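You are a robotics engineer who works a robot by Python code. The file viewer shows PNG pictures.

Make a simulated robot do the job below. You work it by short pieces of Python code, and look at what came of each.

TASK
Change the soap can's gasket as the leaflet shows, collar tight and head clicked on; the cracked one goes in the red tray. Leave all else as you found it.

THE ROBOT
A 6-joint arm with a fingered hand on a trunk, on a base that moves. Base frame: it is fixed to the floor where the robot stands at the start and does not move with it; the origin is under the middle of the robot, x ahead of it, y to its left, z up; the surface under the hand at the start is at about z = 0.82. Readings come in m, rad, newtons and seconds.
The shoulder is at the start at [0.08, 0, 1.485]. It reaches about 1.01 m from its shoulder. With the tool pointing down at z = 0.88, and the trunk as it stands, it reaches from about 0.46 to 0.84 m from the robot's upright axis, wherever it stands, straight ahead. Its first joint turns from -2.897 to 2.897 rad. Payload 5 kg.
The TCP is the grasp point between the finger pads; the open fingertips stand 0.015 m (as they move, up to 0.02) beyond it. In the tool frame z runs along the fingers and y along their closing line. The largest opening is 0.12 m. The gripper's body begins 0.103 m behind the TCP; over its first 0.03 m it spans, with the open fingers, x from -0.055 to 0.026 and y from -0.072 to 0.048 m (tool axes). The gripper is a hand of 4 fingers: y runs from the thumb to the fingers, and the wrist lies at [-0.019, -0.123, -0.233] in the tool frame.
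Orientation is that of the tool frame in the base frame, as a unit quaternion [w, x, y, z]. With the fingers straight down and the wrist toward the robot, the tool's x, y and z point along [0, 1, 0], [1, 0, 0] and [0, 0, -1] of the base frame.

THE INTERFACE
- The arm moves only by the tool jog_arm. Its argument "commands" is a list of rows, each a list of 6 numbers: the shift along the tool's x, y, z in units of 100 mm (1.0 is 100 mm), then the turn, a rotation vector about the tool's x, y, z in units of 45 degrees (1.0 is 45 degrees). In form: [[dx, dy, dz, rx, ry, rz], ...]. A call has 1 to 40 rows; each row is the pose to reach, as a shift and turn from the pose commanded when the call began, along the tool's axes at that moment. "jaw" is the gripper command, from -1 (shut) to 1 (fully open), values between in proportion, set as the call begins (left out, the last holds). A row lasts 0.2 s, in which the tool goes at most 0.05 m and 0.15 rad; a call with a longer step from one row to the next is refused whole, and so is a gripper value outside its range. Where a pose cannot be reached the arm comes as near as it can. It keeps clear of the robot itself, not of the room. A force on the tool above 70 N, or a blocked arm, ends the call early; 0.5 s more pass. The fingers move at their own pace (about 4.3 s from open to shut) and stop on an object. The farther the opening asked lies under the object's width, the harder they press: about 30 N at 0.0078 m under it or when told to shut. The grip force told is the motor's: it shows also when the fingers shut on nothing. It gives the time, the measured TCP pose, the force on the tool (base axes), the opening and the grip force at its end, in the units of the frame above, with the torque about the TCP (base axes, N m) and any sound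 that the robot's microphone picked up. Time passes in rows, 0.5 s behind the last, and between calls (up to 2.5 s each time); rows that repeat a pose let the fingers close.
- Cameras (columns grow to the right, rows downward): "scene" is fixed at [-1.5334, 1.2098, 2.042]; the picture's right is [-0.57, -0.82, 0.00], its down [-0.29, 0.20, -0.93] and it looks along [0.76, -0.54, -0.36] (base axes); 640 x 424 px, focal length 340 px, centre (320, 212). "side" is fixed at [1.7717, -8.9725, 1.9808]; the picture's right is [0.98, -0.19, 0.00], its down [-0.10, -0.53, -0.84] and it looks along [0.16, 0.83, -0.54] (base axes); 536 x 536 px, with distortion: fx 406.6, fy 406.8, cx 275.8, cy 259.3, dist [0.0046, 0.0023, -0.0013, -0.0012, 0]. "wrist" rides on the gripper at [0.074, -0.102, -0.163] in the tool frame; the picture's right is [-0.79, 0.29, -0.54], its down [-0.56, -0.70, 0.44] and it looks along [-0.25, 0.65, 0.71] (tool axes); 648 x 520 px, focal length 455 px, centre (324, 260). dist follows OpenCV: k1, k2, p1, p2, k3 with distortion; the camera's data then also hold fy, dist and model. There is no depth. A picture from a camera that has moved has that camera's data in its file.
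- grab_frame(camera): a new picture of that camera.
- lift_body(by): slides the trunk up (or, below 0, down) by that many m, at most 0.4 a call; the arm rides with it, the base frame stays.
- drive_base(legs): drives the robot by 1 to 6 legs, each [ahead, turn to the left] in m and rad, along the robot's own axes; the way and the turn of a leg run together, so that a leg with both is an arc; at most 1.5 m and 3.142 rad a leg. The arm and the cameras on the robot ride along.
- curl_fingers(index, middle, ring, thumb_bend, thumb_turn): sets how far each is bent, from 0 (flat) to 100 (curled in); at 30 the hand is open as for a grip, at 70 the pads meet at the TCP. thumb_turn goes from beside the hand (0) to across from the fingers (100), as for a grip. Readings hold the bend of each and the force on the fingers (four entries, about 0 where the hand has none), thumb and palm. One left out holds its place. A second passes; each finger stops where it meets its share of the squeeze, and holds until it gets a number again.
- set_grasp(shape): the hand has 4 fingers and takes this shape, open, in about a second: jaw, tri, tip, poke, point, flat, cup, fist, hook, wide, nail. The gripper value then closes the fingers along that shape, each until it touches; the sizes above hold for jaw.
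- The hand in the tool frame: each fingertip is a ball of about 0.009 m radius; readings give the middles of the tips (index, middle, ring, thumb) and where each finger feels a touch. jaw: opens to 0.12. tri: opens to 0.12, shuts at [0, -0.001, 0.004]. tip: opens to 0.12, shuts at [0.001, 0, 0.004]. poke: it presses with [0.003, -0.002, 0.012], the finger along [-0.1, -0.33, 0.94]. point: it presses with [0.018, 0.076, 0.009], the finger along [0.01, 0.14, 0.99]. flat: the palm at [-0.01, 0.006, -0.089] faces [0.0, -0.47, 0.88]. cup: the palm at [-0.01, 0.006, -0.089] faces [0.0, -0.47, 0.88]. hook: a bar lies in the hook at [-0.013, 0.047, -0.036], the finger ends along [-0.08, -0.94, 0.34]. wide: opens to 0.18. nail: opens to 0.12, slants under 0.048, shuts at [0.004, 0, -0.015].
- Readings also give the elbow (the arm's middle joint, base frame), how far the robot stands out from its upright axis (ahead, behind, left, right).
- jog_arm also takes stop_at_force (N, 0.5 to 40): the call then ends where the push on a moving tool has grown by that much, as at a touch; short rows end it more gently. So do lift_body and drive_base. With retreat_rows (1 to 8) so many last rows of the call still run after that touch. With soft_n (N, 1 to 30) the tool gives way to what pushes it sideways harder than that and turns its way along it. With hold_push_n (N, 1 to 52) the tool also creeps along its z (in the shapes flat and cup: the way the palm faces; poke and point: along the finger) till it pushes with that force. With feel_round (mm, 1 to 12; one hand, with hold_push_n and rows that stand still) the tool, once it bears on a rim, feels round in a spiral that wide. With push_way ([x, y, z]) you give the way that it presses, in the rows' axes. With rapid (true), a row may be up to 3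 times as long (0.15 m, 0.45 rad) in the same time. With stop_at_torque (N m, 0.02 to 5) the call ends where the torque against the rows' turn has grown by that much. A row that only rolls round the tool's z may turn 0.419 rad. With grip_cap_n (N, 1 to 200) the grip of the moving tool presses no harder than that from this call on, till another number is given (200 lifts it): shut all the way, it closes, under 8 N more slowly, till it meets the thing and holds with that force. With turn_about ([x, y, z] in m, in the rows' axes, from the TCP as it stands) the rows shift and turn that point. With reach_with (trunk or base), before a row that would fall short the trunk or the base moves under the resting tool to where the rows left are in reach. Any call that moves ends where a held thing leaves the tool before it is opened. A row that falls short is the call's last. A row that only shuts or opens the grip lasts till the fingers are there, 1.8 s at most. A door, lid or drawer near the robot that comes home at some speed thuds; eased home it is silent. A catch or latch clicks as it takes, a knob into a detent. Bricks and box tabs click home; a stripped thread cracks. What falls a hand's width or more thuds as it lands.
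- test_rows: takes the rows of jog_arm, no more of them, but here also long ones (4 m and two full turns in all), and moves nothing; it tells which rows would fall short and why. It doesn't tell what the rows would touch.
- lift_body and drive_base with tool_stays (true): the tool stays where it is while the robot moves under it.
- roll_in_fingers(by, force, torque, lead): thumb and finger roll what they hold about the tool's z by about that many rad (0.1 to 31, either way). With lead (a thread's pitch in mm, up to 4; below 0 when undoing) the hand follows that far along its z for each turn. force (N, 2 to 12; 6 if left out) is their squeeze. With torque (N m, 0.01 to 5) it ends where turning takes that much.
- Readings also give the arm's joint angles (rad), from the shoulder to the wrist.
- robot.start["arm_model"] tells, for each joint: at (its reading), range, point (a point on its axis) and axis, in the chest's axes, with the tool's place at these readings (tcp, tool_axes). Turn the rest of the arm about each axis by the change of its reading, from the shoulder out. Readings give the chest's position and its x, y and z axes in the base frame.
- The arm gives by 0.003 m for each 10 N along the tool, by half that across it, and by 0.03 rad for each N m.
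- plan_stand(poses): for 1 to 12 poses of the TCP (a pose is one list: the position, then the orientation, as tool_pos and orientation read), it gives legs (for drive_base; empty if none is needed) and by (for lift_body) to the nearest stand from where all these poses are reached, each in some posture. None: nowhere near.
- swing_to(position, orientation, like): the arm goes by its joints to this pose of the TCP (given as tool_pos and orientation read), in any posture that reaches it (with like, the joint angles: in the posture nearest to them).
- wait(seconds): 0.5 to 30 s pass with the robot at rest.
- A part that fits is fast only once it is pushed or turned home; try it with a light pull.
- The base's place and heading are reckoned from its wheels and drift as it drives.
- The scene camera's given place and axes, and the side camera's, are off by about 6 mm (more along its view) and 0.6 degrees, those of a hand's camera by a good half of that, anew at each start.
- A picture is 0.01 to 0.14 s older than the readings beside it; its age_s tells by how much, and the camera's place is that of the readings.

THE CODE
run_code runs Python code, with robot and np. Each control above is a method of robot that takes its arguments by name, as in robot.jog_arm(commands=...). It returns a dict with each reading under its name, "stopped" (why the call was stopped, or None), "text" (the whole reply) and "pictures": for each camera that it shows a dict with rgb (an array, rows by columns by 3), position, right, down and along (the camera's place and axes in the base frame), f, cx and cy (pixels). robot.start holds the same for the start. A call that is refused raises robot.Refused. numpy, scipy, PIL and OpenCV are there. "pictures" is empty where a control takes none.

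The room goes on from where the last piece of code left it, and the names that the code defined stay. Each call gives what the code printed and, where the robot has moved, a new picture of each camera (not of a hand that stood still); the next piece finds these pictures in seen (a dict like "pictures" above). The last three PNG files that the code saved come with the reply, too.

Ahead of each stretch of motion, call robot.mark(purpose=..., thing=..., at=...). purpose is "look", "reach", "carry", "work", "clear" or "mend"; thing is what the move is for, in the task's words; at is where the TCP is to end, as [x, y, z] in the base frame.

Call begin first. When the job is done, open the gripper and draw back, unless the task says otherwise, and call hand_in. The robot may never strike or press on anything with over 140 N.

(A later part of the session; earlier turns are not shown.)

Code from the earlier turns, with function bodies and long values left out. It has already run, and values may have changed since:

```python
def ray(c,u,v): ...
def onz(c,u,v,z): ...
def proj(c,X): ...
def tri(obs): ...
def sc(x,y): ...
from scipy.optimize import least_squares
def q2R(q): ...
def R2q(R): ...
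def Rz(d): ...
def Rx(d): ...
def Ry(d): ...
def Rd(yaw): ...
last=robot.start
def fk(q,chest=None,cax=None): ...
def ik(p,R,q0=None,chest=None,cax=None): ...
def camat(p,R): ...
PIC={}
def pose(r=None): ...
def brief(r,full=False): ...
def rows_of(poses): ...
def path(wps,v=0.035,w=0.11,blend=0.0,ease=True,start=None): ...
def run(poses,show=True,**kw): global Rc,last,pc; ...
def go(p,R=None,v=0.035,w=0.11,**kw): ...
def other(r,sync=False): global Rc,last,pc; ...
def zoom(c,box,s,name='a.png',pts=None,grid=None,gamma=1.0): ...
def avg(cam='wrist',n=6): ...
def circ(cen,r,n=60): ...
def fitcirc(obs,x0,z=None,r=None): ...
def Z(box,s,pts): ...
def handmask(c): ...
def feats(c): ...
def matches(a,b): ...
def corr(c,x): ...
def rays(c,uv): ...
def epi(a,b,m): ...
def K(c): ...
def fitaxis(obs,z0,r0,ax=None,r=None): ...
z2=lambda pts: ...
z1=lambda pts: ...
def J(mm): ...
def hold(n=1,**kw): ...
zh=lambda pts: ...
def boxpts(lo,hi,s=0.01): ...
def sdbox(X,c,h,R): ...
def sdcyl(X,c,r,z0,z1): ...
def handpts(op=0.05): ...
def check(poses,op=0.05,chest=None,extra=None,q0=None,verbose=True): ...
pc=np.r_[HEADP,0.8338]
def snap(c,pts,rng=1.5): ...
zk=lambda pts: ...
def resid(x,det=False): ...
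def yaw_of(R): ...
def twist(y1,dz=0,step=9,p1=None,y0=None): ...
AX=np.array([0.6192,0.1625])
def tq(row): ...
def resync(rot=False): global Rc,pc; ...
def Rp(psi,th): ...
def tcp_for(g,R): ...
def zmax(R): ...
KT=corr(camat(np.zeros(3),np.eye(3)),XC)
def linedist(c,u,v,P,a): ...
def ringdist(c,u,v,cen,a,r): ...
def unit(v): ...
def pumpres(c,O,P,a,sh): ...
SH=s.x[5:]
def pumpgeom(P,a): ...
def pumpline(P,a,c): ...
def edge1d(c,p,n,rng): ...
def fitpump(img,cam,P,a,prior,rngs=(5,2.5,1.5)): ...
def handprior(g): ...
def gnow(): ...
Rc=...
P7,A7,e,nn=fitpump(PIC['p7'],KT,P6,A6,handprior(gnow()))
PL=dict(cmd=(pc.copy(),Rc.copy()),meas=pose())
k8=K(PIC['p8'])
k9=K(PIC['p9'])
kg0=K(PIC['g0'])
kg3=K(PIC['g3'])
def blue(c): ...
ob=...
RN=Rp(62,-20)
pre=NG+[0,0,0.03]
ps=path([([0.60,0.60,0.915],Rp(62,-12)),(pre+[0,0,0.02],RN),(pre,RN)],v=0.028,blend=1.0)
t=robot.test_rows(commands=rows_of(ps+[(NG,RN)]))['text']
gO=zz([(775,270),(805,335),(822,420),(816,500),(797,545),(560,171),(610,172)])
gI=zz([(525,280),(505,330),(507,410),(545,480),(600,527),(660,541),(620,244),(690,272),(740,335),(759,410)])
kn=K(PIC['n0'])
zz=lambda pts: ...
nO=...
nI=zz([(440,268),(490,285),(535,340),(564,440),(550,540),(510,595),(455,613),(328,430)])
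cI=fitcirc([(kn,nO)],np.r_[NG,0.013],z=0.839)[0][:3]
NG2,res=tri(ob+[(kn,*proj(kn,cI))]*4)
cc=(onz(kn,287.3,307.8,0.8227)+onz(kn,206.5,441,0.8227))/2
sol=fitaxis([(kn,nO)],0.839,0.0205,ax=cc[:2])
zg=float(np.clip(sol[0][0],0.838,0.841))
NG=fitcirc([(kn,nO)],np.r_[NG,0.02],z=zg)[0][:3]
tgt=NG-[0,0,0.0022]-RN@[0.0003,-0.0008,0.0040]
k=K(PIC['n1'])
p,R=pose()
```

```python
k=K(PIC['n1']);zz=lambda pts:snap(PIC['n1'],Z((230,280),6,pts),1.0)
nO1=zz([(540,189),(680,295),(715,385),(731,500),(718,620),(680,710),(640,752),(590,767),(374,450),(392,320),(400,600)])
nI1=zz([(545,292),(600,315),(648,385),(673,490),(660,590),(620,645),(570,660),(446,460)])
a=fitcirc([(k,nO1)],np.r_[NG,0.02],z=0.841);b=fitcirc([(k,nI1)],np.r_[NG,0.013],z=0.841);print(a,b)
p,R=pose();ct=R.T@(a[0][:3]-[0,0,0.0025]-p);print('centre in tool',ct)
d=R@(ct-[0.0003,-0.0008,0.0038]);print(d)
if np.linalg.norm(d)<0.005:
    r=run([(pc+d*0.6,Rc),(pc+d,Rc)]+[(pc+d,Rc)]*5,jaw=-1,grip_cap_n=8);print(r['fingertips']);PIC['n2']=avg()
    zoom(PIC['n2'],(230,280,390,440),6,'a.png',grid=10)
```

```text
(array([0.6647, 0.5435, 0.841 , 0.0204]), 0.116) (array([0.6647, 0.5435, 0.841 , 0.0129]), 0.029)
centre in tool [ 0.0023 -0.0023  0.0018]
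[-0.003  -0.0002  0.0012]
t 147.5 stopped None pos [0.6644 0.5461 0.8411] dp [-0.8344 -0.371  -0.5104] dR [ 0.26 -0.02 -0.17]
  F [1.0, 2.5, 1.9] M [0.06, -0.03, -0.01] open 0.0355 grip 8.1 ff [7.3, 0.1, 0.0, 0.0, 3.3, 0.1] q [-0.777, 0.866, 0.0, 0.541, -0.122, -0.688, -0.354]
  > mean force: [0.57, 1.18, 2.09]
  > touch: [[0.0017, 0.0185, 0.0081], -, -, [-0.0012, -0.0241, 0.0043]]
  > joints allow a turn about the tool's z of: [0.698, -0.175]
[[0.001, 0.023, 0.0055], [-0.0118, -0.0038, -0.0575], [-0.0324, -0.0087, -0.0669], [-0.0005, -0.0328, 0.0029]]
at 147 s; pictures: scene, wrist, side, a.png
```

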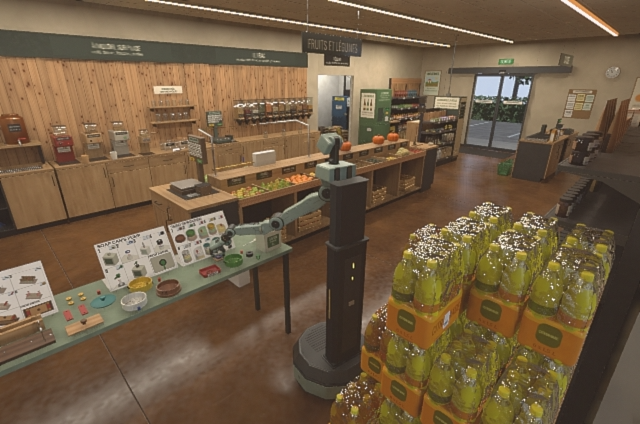

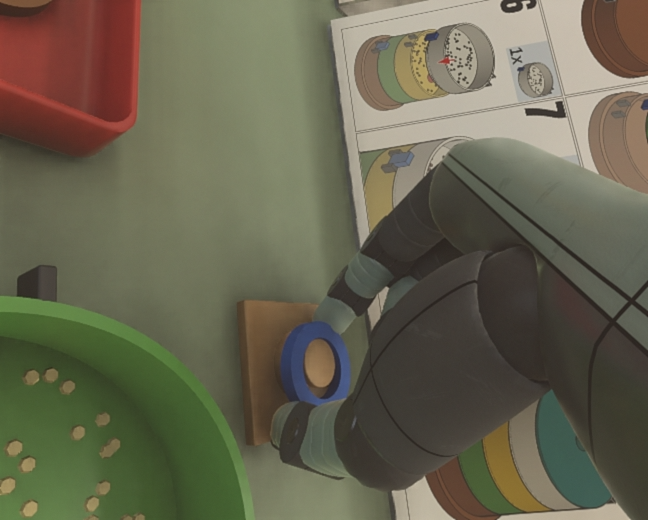

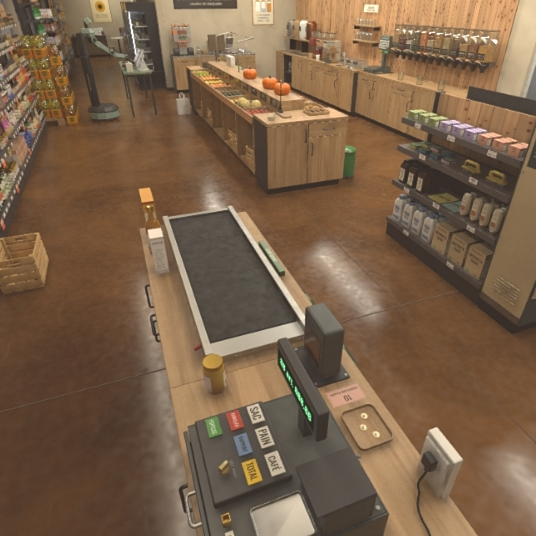

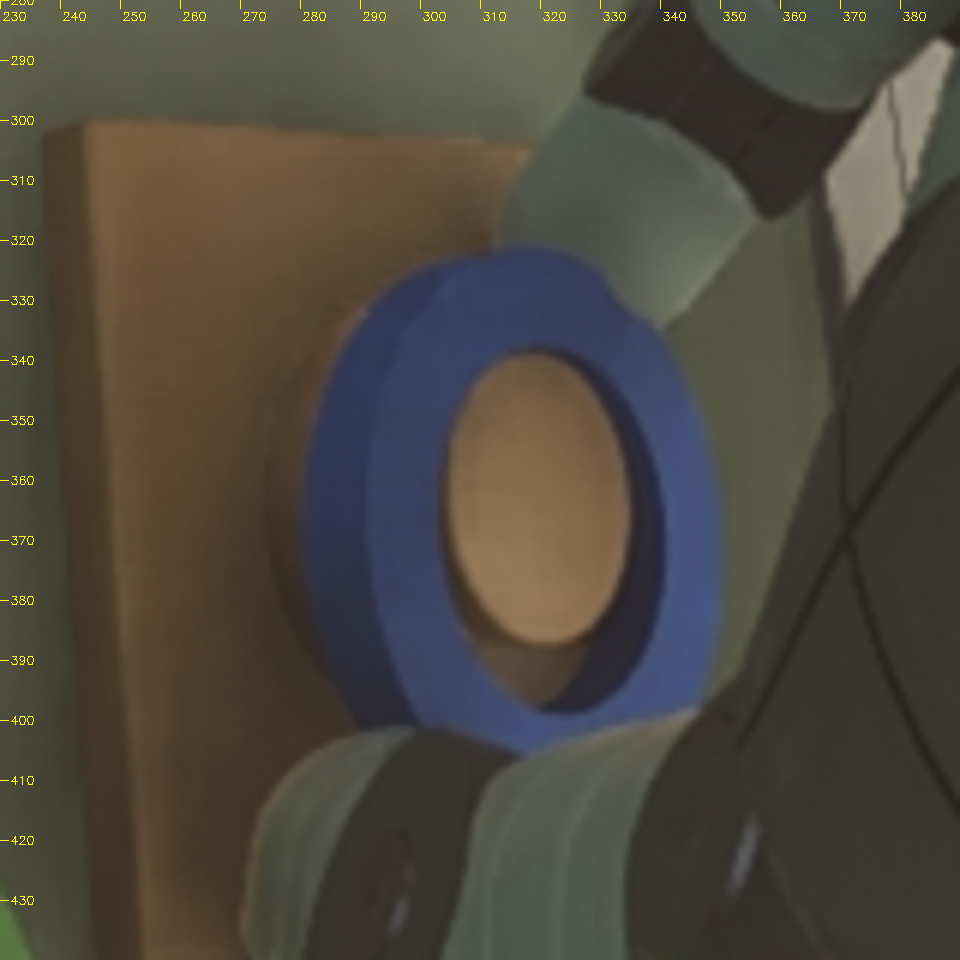

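```python
robot.mark(purpose='carry',thing="the new gasket",at=[0.619,0.163,1.02])
e=RN[:,1]*0.0012
ps=[(pc+e+[0,0,z],Rc) for z in (0.001,0.003,0.006,0.011,0.02,0.035,0.05,0.06)]
r=run(ps);print(r['fingertips']);PIC['n3']=avg()
zoom(PIC['n3'],(230,280,390,440),6,'a.png',grid=10)
```

```text
t 149.5 stopped None pos [0.6649 0.5466 0.9009] dp [-0.8977 -0.9305 -0.7104] dR [ 0.17  0.14 -0.06]
  F [0.2, 0.3, -0.2] M [0.02, -0.01, 0.02] open 0.0344 grip 3.3 ff [3.7, 0.1, 0.0, 0.0, 3.8, 0.0] q [-0.778, 0.815, 0.0, 0.82, -0.099, -0.918, -0.389]
  > touch: [[0.0013, 0.0152, 0.0046], -, -, [-0.001, -0.0252, 0.0036]]
  > joints allow a turn about the tool's z of: [1.047, -0.524]
[[0.0006, 0.0222, 0.0056], [-0.0101, -0.0043, -0.0649], [-0.0324, -0.0073, -0.0733], [-0.0005, -0.0334, 0.0044]]
at 150 s; pictures: scene, wrist, side, a.png
```

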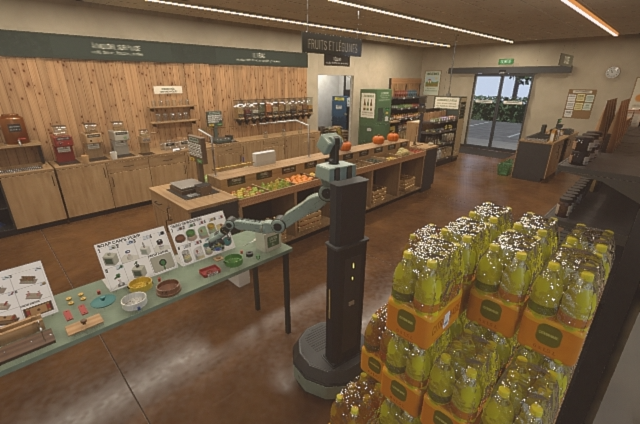

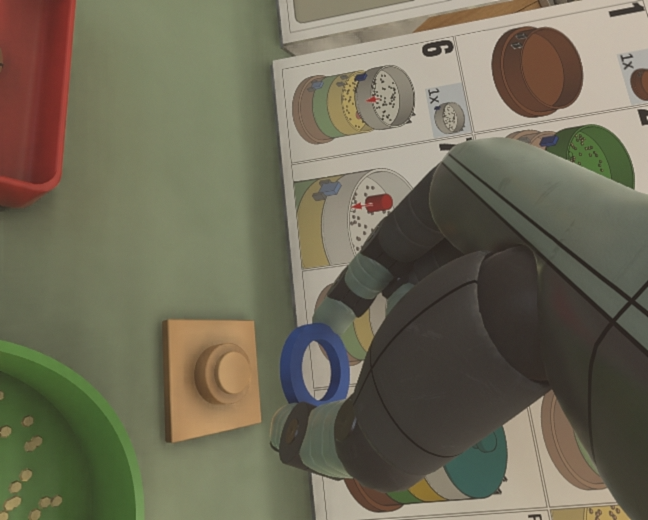

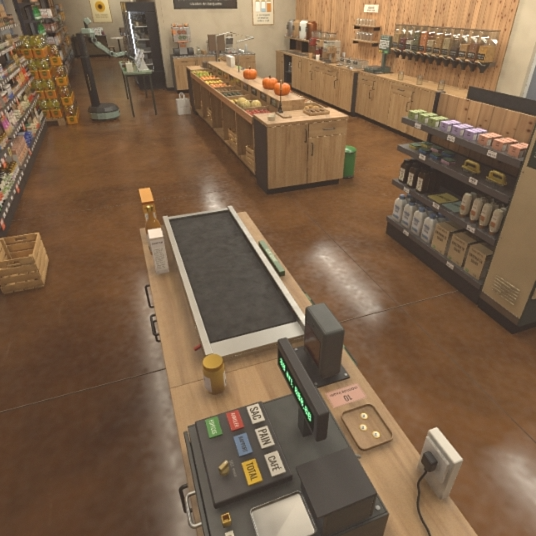

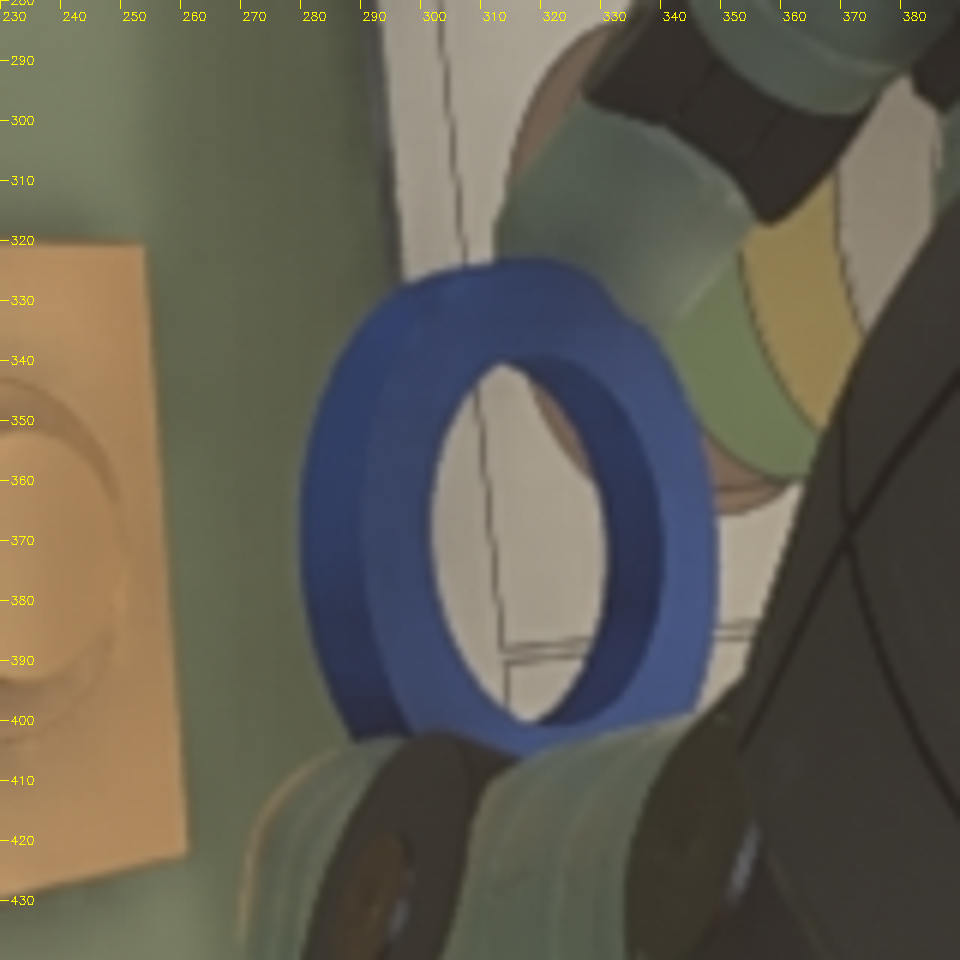

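```python
def fitring(cam,inner,outer,c0,n0,prior,ri=0.013,ro=0.0205):
    e1=unit(np.cross(n0,[0,1,0]));e2=np.cross(n0,e1)
    def f(x):
        n=unit(n0+x[3]*e1+x[4]*e2);c=c0+x[:3]
        return np.r_[[ringdist(cam,u,v,c,n,ri) for u,v in inner],[ringdist(cam,u,v,c,n,ro) for u,v in outer],prior(c,n)]
    s=least_squares(f,np.zeros(5),x_scale=1e-3,loss='soft_l1',f_scale=0.4)
    return c0+s.x[:3],unit(n0+s.x[3]*e1+s.x[4]*e2),round(float(np.sqrt(np.mean(s.fun**2))),3)
zz=lambda pts:snap(PIC['n3'],Z((230,280),6,pts),1.0)
rI=zz([(470,390),(442,450),(431,530),(445,615),(480,682),(560,726),(620,690),(652,630),(665,555),(655,470),(615,395),(560,358)])
rO=zz([(530,257),(670,365),(700,435),(716,510),(719,590),(705,675),(360,500),(385,680)])
RC,RNn,e=fitring(KT,rI,rO,np.array([0.001,-0.005,0.0005]),RN.T@[0,0,-1.],lambda c,n:[(c[1]+0.005)*500]);print(RC,RNn,e,RN@RNn)
RN2=Rp(50,-20)
NECK=np.array([0.6187,0.162,1.0115])
pre=NECK+[0,0,0.005+0.016]-RN2@RC
ps=path([([0.64,0.46,1.03],Rp(58,-20)),(pre+[0,0.05,0.035],RN2),(pre+[0,0,0.02],RN2),(pre,RN2)],v=0.035,blend=1.2)
check(ps,0.04);t=robot.test_rows(commands=rows_of(ps))['text'];print(t)
if t.startswith('every'):
    r=run(ps);print(r['fingertips']);PIC['n4']=avg();k=K(PIC['n4'])
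    zoom(k,(200,290,370,440),6,'a.png',grid=10,pts=np.r_[proj(k,circ(NECK,0.0205)),proj(k,circ(NECK,0.013))])
```

```text
[-0.0017 -0.0047  0.0014] [0.3352 0.0133 0.9421] 0.294 [ 0.0127  0.0084 -0.9999]
n 16 ik err 0.0 qmin [-0.77  0.35  0.    0.9  -0.1  -1.76 -0.66] qmax [-0.26  0.79  0.    2.08  0.12 -0.97 -0.39] maxstep 0.15
   {('hand', 'bowl'): (0.05, 0), ('hand', 'neck'): (0.004, 15), ('hand', 'can'): (0.039, 15)}
every row is in reach
fingertips at the last pose, as now bent (base frame): [[0.635, 0.183, 1.029], [0.608, 0.172, 1.099], [0.62, 0.158, 1.115], [0.6, 0.141, 1.03]]
t 153.2 stopped None pos [0.623  0.1679 1.0333] dp [2.8684 0.943  0.0913] dR [-0.02  0.14 -0.05]
  F [-0.2, 0.6, -0.6] M [0.0, 0.03, 0.01] open 0.0337 grip 3.8 ff [3.5, 0.0, 0.0, 0.0, 3.4, 0.0] q [-0.265, 0.358, 0.0, 2.07, 0.12, -1.712, -0.661]
  > touch: [[0.0018, 0.0153, 0.0058], -, -, [-0.0002, -0.0243, 0.0047]]
  > joints allow a turn about the tool's z of: [2.094, -0.698]
[[0.0006, 0.0222, 0.0056], [-0.0114, -0.0028, -0.0666], [-0.0328, -0.0053, -0.0743], [-0.0005, -0.0334, 0.0044]]
at 153 s; pictures: scene, wrist, side, a.png
```

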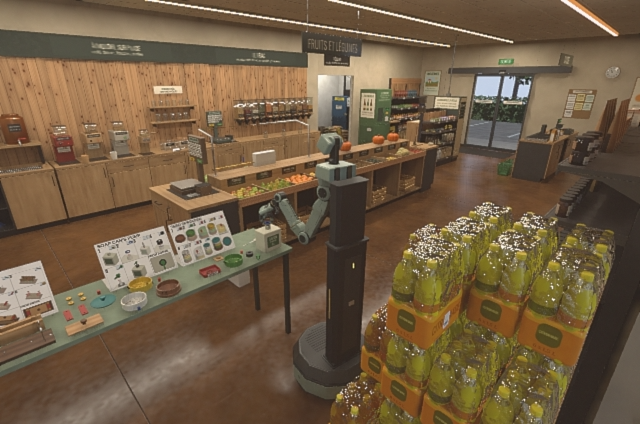

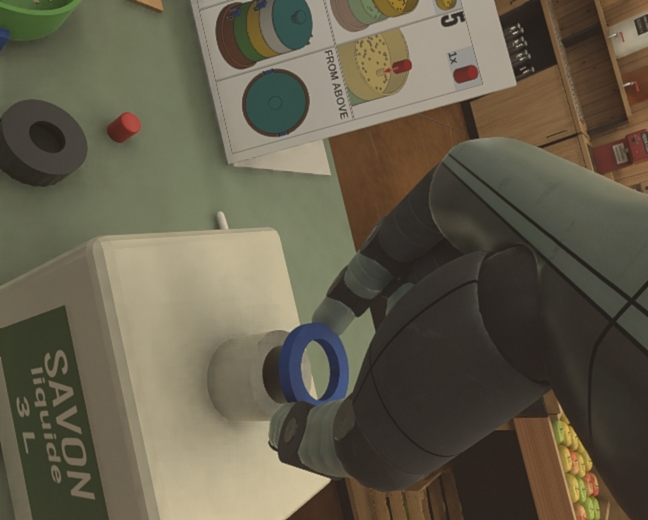

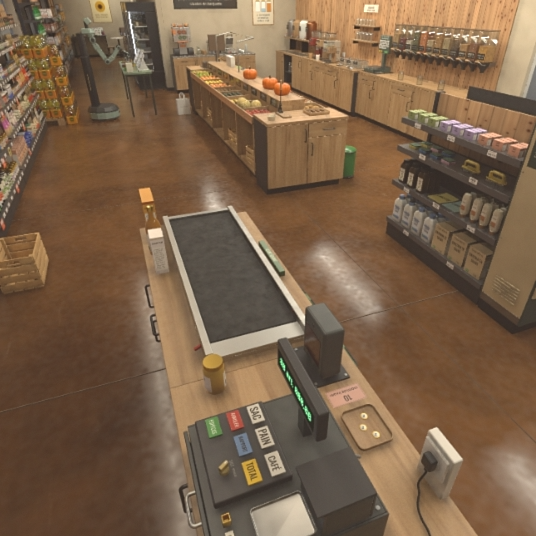

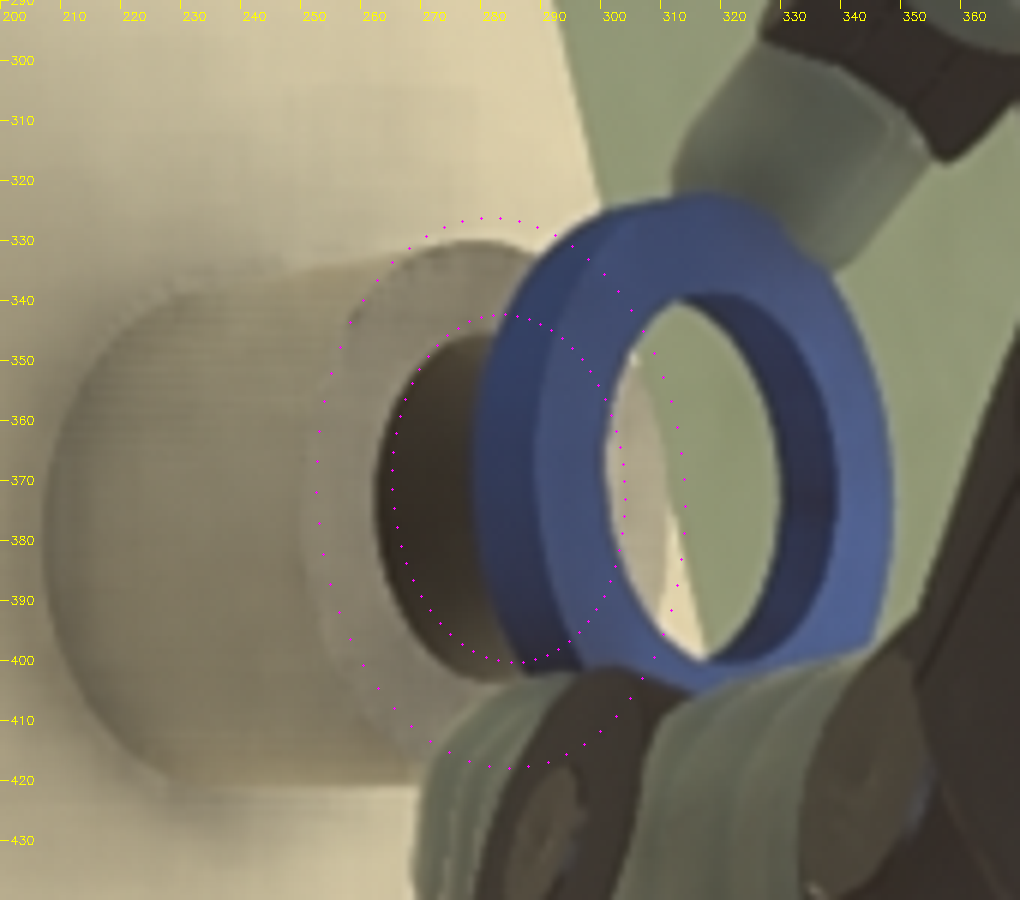

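```python
k=K(PIC['n4']);zz=lambda pts:snap(PIC['n4'],Z((200,290),6,pts),1.0)
nI=zz([(480,334),(440,348),(400,395),(378,460),(376,540),(395,610),(430,660),(480,683)])
nO=zz([(400,265),(440,245),(480,240),(520,248),(645,385),(660,450)])
print(fitcirc([(k,nI)],np.r_[NECK,0.013],z=1.0115),fitcirc([(k,nO)],np.r_[NECK,0.02],z=1.0115,r=0.0205))
nc=fitcirc([(k,nI)],np.r_[NECK,0.013],z=1.0115,r=0.013)[0][:3]
rI=zz([(645,325),(616,385),(605,465),(618,550),(655,620),(735,662),(795,625),(826,565),(838,490),(828,405),(790,332),(733,294)])
rO=zz([(705,192),(843,300),(874,370),(890,445),(893,525),(880,610),(534,440),(558,615)])
RC,RNn,e=fitring(KT,rI,rO,RC,RNn,lambda c,n:[(c[1]+0.0047)*500,(c[0]-0.0)*300]);p,R=pose();print(RC,RNn,e,R@RNn)
rc=p+R@RC;print(rc,nc)
d=nc+[0,0,0.005+0.003]-rc;print(d)
r=go(pc+d,v=0.004);PIC['n5']=avg();k=K(PIC['n5']);p,R=pose();rc=p+R@RC;print(rc)
zoom(k,(220,290,370,440),7,'a.png',grid=10,pts=np.r_[proj(k,circ(np.r_[rc[:2],1.0115],0.0205)),proj(k,circ(np.r_[rc[:2],1.0115],0.013)),proj(k,circ(np.r_[rc[:2],0.981],0.0205))])
```

```text
(array([0.6167, 0.1607, 1.0115, 0.013 ]), 0.041) (array([0.6164, 0.1604, 1.0115, 0.0205]), 0.092)
[-0.001  -0.0049  0.0011] [0.3417 0.0114 0.9397] 0.236 [ 0.0051  0.0082 -1.    ]
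[0.6209 0.1632 1.0326] [0.6167 0.1607 1.0115]
[-0.0041 -0.0026 -0.0131]
t 154.5 stopped None pos [0.6172 0.1641 1.0218] dp [ 1.1976 -0.3059  1.7098] dR [ 0.05 -0.01 -0.03]
  F [0.9, -0.2, 2.5] M [0.05, -0.08, 0.01] open 0.0337 grip 4.5 ff [5.7, 0.1, 0.1, 0.0, 3.5, 0.0] q [-0.262, 0.326, 0.0, 2.075, 0.122, -1.686, -0.667]
  > touch: [[0.0013, 0.0167, 0.0086], -, -, [0.0001, -0.0246, 0.0043]]
  > joints allow a turn about the tool's z of: [2.094, -0.698]
[0.6151 0.1594 1.0211]
at 154 s; pictures: scene, wrist, side, a.png
```

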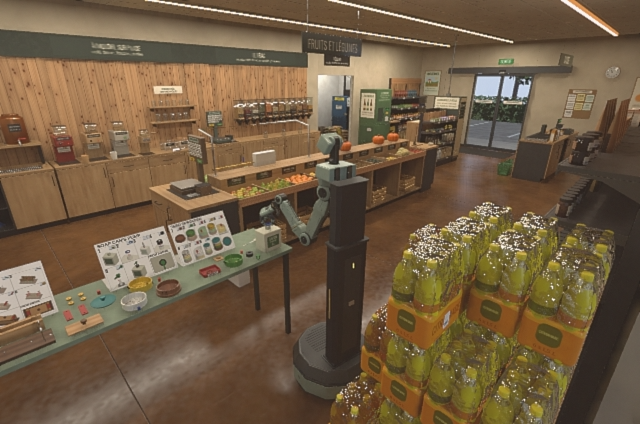

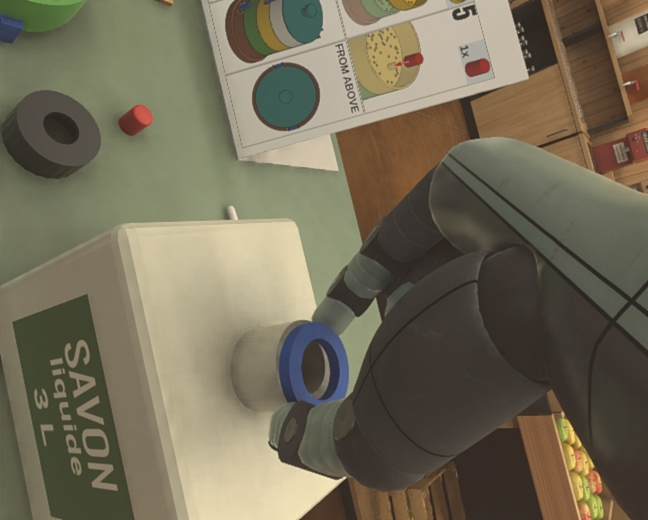

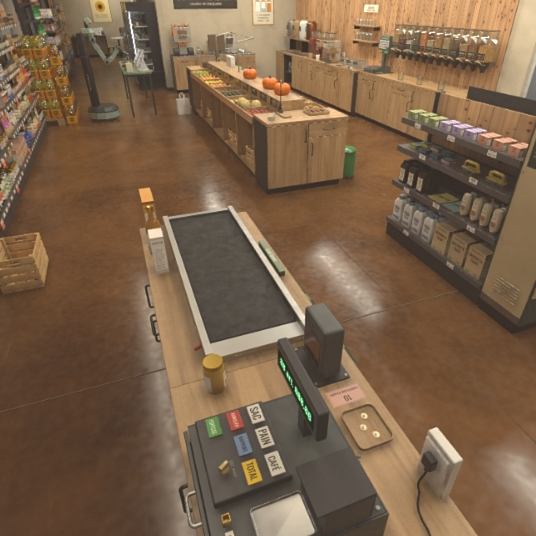

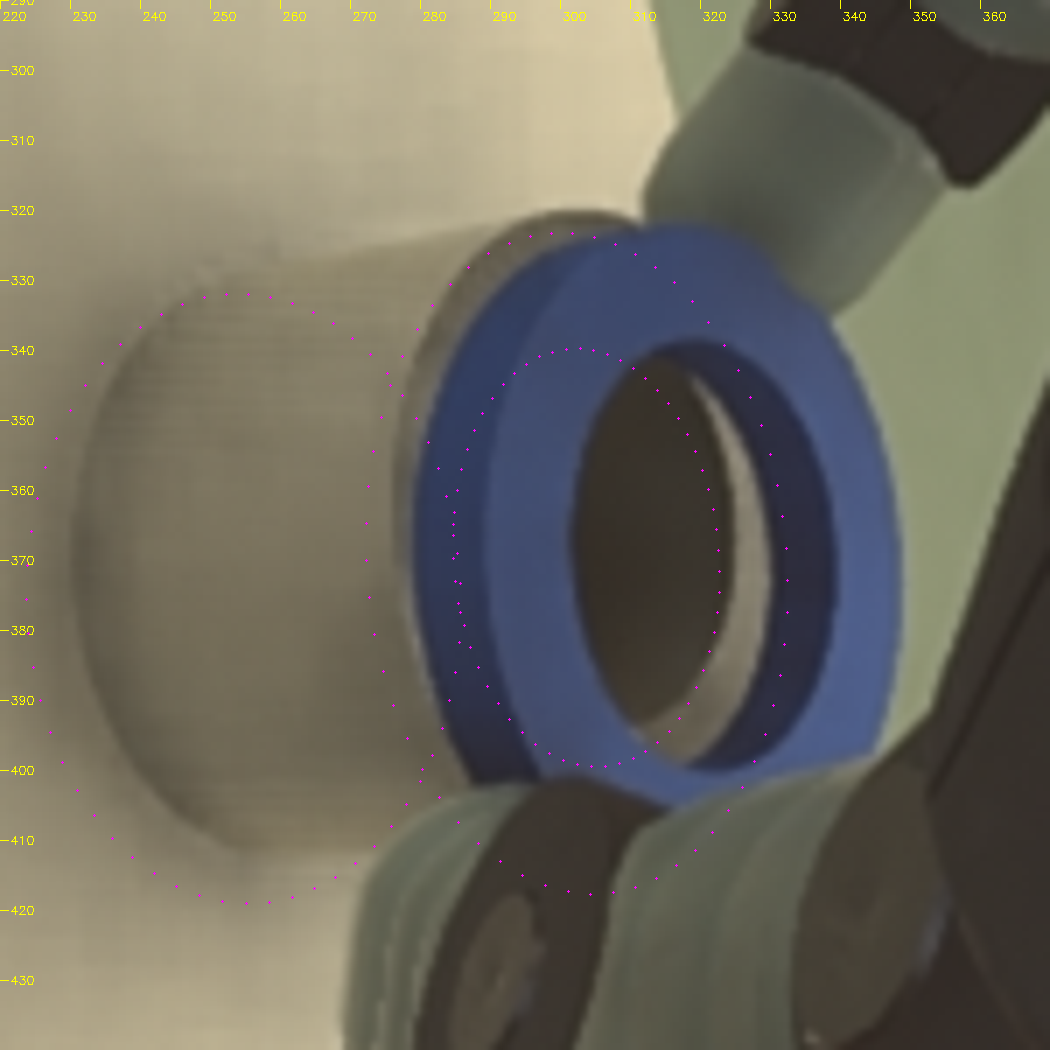

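```python
k=K(PIC['n5']);zz=lambda pts:snap(PIC['n5'],Z((220,290),7,pts),1.0)
nI=zz([(708,410),(727,470),(735,540),(728,615),(700,685),(665,717),(645,725)])
nO=zz([(500,226),(540,212),(580,209),(620,216),(445,285),(392,480)])
def fitneck(k,nI,nO,z=None,ro=0.020):
    def f(x):
        zz=x[2] if z is None else z
        return np.r_[[np.linalg.norm(onz(k,u,v,zz)[:2]-x[:2])-0.013 for u,v in nI],[np.linalg.norm(onz(k,u,v,zz)[:2]-x[:2])-ro for u,v in nO]]*1000
    s=least_squares(f,NECK);return np.r_[s.x[:2],s.x[2] if z is None else z],s.fun.round(2)
print(fitneck(k,nI,nO));print(fitneck(k,nI,nO,1.0115));print(fitneck(k,nI,nO,1.0125))
print('g3 outer',fitcirc([(kg3,snap(PIC['g3'],Z((190,280),5,[(143,530),(160,625),(215,700),(280,735),(340,741),(400,722),(160,440)])))],np.r_[NECK,0.02],z=1.0115))
p,R=pose();print('ring',p+R@RC,'index tip',p+R@np.array(last['fingertips'][0]))
# ring thickness from its lower inner edge
lo=snap(PIC['n3'],Z((230,280),6,[(560,405),(595,475),(608,555),(598,630),(570,690)]),1.0)
print([(t,round(np.mean([ringdist(KT,u,v,RC+t*RNn,RNn,0.013) for u,v in lo]),2)) for t in (0.004,0.005,0.006)])
```

```text
(array([0.6166, 0.1614, 1.012 ]), array([-0.08,  0.07,  0.  ,  0.11, -0.04, -0.07, -0.  ,  0.12, -0.04, -0.12,  0.03, -0.01,  0.02]))
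(array([0.6173, 0.1614, 1.0115]), array([-0.07,  0.09,  0.04,  0.15,  0.03,  0.01,  0.08,  0.17,  0.01, -0.08,  0.06,  0.06,  0.12]))
(array([0.616 , 0.1614, 1.0125]), array([-0.09,  0.06, -0.02,  0.06, -0.1 , -0.14, -0.08,  0.07, -0.08, -0.15, -0.01, -0.07, -0.06]))
g3 outer (array([0.6178, 0.1617, 1.0115, 0.0203]), 0.04)
ring [0.6151 0.1594 1.0211] index tip [0.6325 0.1802 1.0163]
[(0.004, np.float64(1.4)), (0.005, np.float64(-0.17)), (0.006, np.float64(-1.75))]
at 154 s; pictures: none, as the robot has not moved
```

```python
d=np.array([0.0019,0.002,-0.0033])
r=run([(pc+d*[0.5,0.5,0],Rc),(pc+d*[1,1,0.25],Rc),(pc+d*[1,1,0.65],Rc),(pc+d,Rc)]);print(r['fingertips'])
PIC['n6']=avg();k=K(PIC['n6']);p,R=pose();rc=p+R@RC;print(rc)
zoom(k,(220,290,370,440),7,'a.png',grid=10,pts=np.r_[proj(k,circ(rc,0.013)),proj(k,circ(np.r_[rc[:2],0.984],0.0202))])
```

```text
t 155.4 stopped None pos [0.6183 0.1677 1.0183] dp [0.3976 1.2941 1.5098] dR [ 0.12  0.09 -0.25]
  F [1.2, 0.8, 2.2] M [0.02, 0.0, 0.0] open 0.0346 grip 7.8 ff [9.3, 0.0, 0.1, 0.0, 7.4, 0.0] q [-0.267, 0.325, 0.0, 2.065, 0.119, -1.676, -0.665]
  > touch: [[0.0011, 0.0162, 0.0055], -, -, [-0.0013, -0.0237, 0.0031]]
  > joints allow a turn about the tool's z of: [2.094, -0.698]
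[[0.0006, 0.0222, 0.0056], [-0.011, -0.0028, -0.0693], [-0.0331, -0.005, -0.0776], [0.0, -0.0315, 0.0023]]
[0.6161 0.1631 1.0176]
at 155 s; pictures: scene, wrist, side, a.png
```

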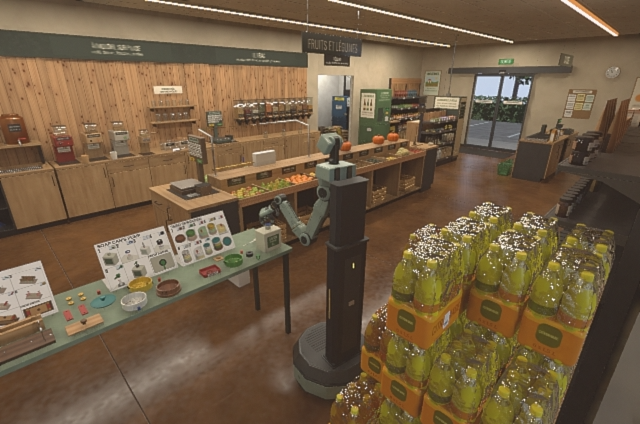

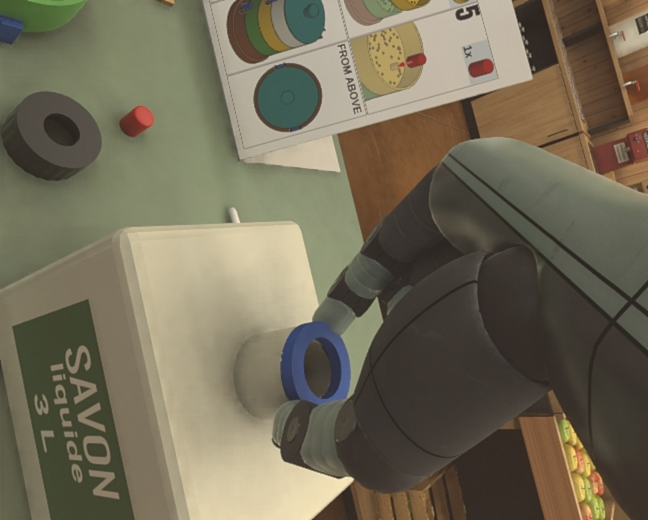

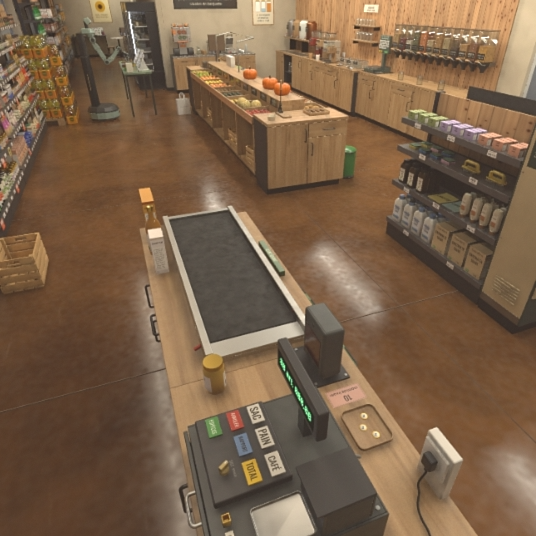

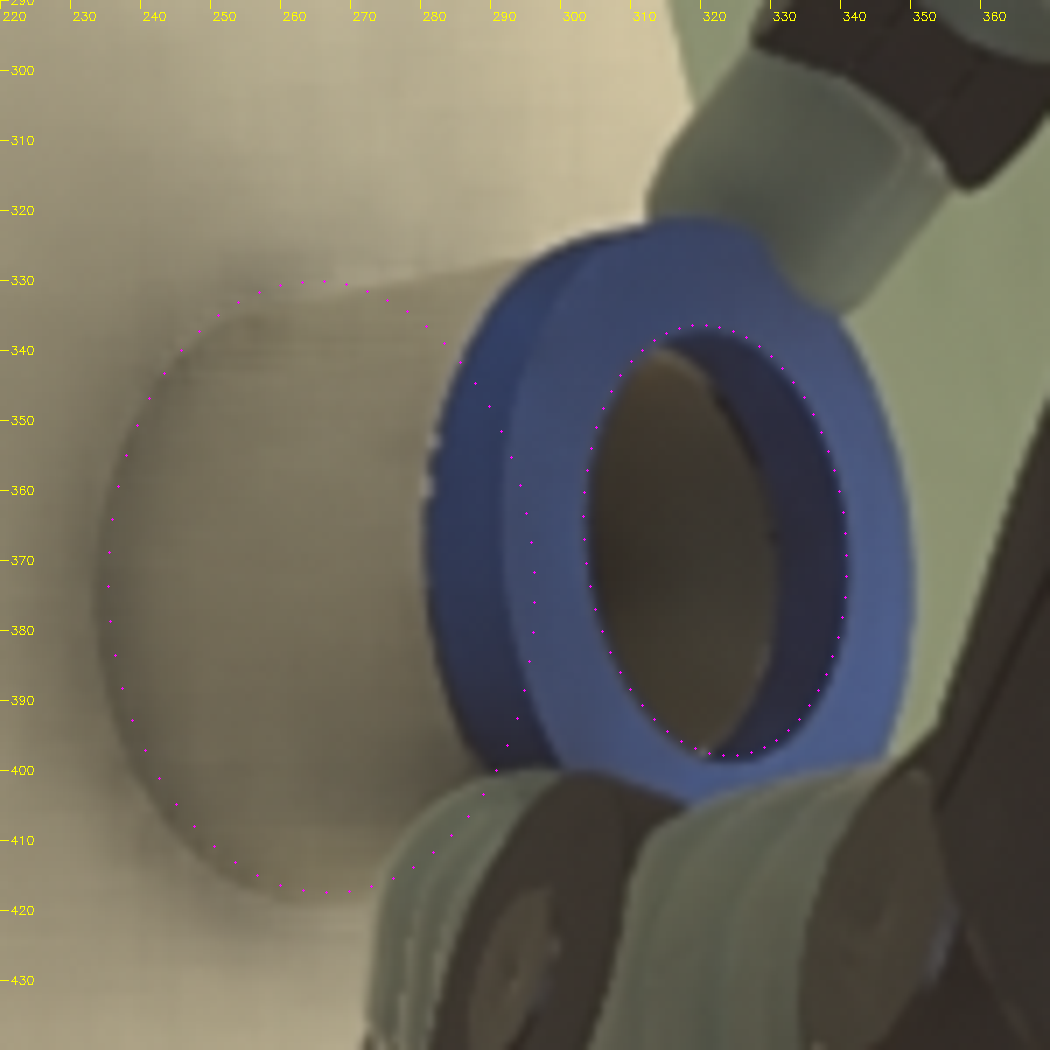

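```python
robot.mark(purpose='clear',thing="the new gasket",at=(pc+[0,0,0.04]).tolist())
r=hold(1,jaw=J(56))
r=go(pc+[0,0,0.04],v=0.012);PIC['n7']=avg();k=K(PIC['n7'])
zoom(k,(170,300,320,440),7,'a.png',grid=10)
```

```text
t 157.1 stopped None pos [0.6188 0.1667 1.0182] dp [0.8976 0.2941 1.4098] dR [ 0.12  0.09 -0.25]
  F [-0.4, -0.1, 0.6] M [-0.04, 0.04, -0.05] open 0.0567 grip 0.1 ff [0.0, 0.0, 0.1, 0.0, 0.0, 0.0] q [-0.267, 0.325, 0.0, 2.065, 0.119, -1.674, -0.665]
  > mean force: [0.22, 0.14, 0.6]
  > joints allow a turn about the tool's z of: [2.094, -0.698]
t 158.5 stopped None pos [0.617  0.1681 1.0569] dp [-0.9024  1.6941  0.1098] dR [ 0.12  0.09 -0.25]
  F [-0.3, 0.0, -0.6] M [0.01, 0.01, -0.01] open 0.0565 grip 0.1 ff [0.0, 0.0, 0.0, 0.0, 0.0, 0.0] q [-0.267, 0.393, 0.0, 2.107, 0.119, -1.782, -0.651]
  > joints allow a turn about the tool's z of: [1.92, -0.524]
at 159 s; pictures: scene, wrist, side, a.png
```

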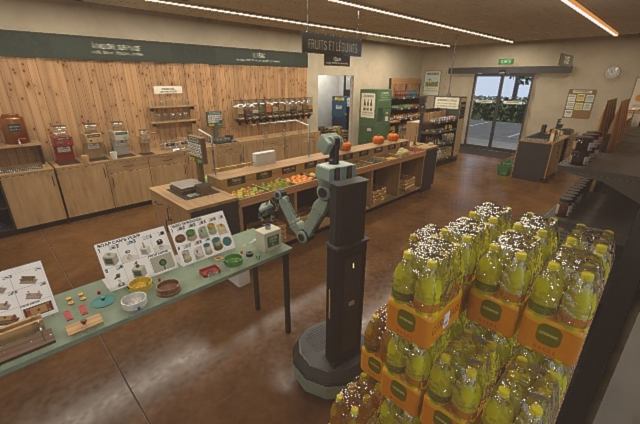

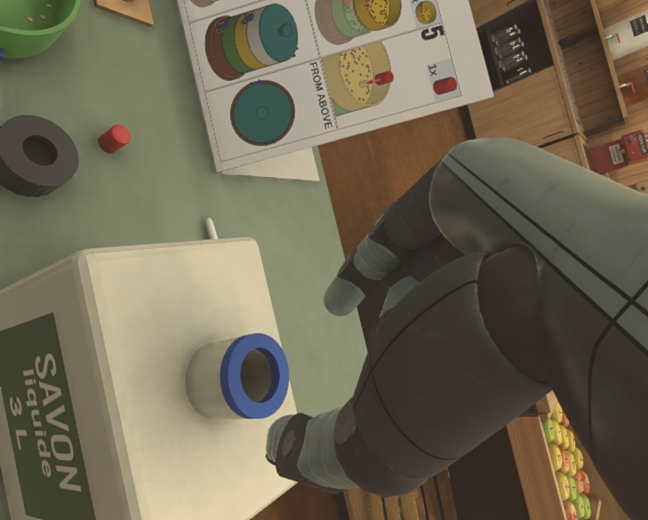

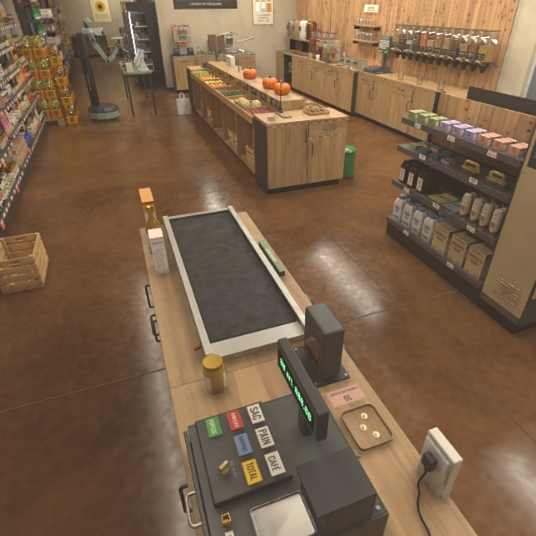

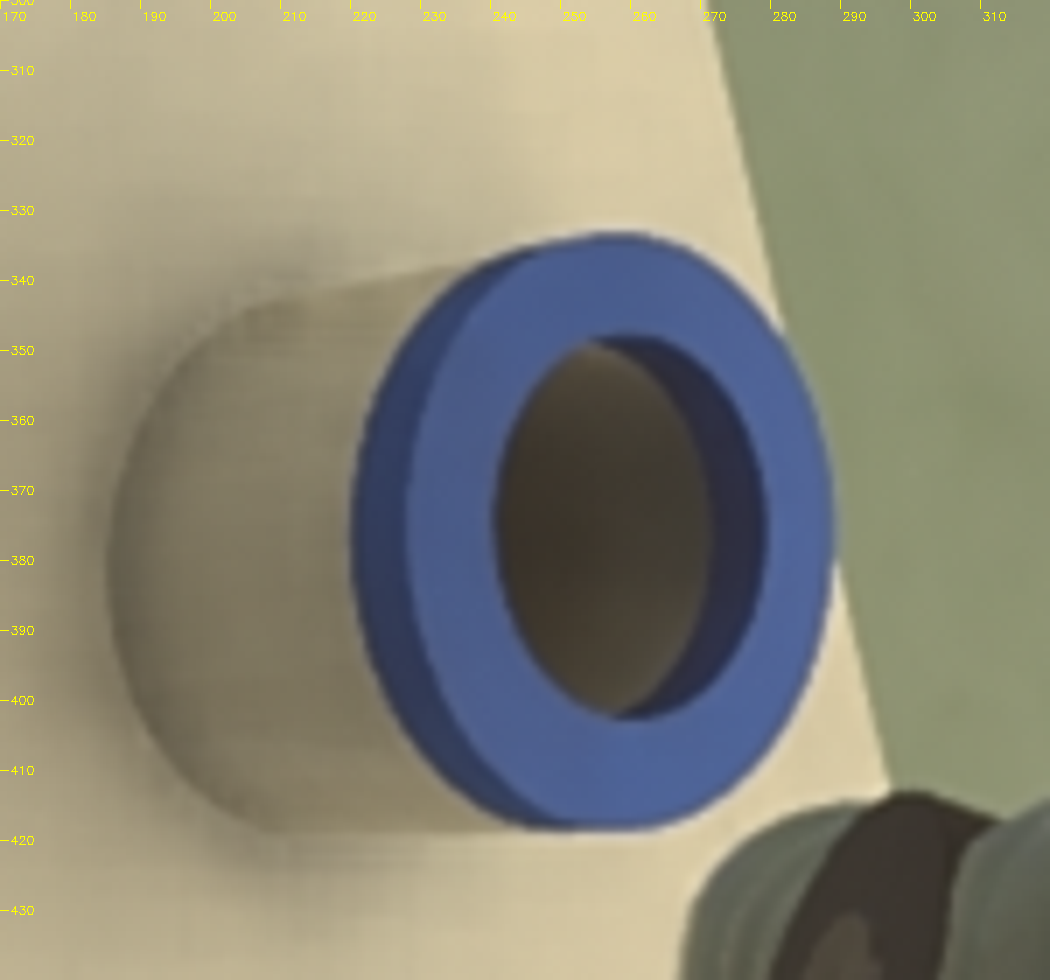

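```python
print('tip',tri([(k8,30.0,329.3),(k9,66.6,377),(kg0,212,229),(K(PIC['n7']),209.3,222),(K(PIC['n4']),220.5,215.5),(kg3,198.5,243.5)]))
p,R=PL['meas']
for L in (0.156,0.158,0.160,0.1624):
    SH[0]=L
    P8=p+R@P7;T=onz(k8,30,329.3,0.823);A8=unit(T-P8)
    P8,A8,e,nn=fitpump(PIC['p8'],k8,P8,A8,lambda P,a:[(P[2]-0.8405)*1000],rngs=(6,3,1.5,1.5))
    print(L,P8,A8,'slope',np.degrees(np.arcsin(-A8[2])).round(2),'want',np.degrees(np.arcsin(0.016/(L-0.003))).round(2),e,nn,'yaw',np.degrees(np.arctan2(-A8[0],A8[1])).round(2))
RL=Rp(10,43.0)
pre=PL['cmd'][0]+[0,0,0.025]
ps=path([([0.70,0.15,1.075],Rp(30,5)),([0.78,0.125,1.03],Rp(14,30)),(pre+[0,0,0.07],RL),(pre,RL)],blend=1.2,w=0.12)
check(ps,0.05);t=robot.test_rows(commands=rows_of(ps))['text'];print(t)
if t.startswith('every'):
    robot.mark(purpose='reach',thing="the pump",at=PL['cmd'][0].tolist())
    r=run(ps,jaw=J(36));PIC['q0']=avg()
    zoom(PIC['q0'],(0,280,360,450),4,'a.png',grid=10,pts=pumpline(P8,A8,K(PIC['q0'])))
```

```text
tip (array([0.7529, 0.3114, 0.8247]), [array([-2.0531, -2.3454]), array([2.6169, 1.576 ]), array([-0.5436, -0.2727]), array([-0.3932,  0.9409]), array([-0.1238, -0.127 ]), array([-0.2325, -0.8493])])
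0.156 [0.7794 0.1558 0.8404] [-0.1715  0.9797 -0.1041] slope 5.97 want 6.0 0.152 {'body': 14, 'tube': 16, 'flange': 6, 'cap': 5} yaw 9.93
0.158 [0.7793 0.1559 0.8404] [-0.1666  0.9797 -0.1117] slope 6.41 want 5.92 0.128 {'body': 14, 'tube': 16, 'flange': 6, 'cap': 5} yaw 9.65
0.16 [0.7793 0.156  0.8404] [-0.1618  0.9796 -0.119 ] slope 6.84 want 5.85 0.113 {'body': 14, 'tube': 16, 'flange': 6, 'cap': 5} yaw 9.38
0.1624 [0.7793 0.1561 0.8405] [-0.1565  0.9794 -0.1277] slope 7.33 want 5.76 0.11 {'body': 14, 'tube': 16, 'flange': 6, 'cap': 5} yaw 9.08
n 16 ik err 0.0 qmin [-0.25  0.42  0.    0.78  0.14 -1.8  -0.62] qmax [ 0.11  0.68  0.    2.07  0.91 -1.07 -0.03] maxstep 0.12
   {('hand', 'neck'): (0.028, 0), ('hand', 'can'): (0.039, 13), ('hand', 'pump'): (0.006, 15), ('hand', 'table'): (0.026, 15)}
every row is in reach
fingertips at the last pose, as now bent (base frame): [[0.821, 0.131, 0.866], [0.79, 0.075, 0.904], [0.79, 0.053, 0.895], [0.748, 0.117, 0.867]]
t 162.2 stopped None pos [0.7854 0.1207 0.8695] dp [-0.2152 -0.8109 -0.1089] dR [ 0.15 -0.06 -0.08]
  F [-0.4, 0.1, -0.6] M [-0.03, 0.04, -0.01] open 0.0372 grip 0.1 ff [0.0, 0.0, 0.0, 0.0, 0.0, 0.0] q [0.115, 0.675, 0.0, 0.787, 0.916, -1.068, -0.326]
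  > joints allow a turn about the tool's z of: [1.571, -0.175]
at 162 s; pictures: scene, wrist, side, a.png
```

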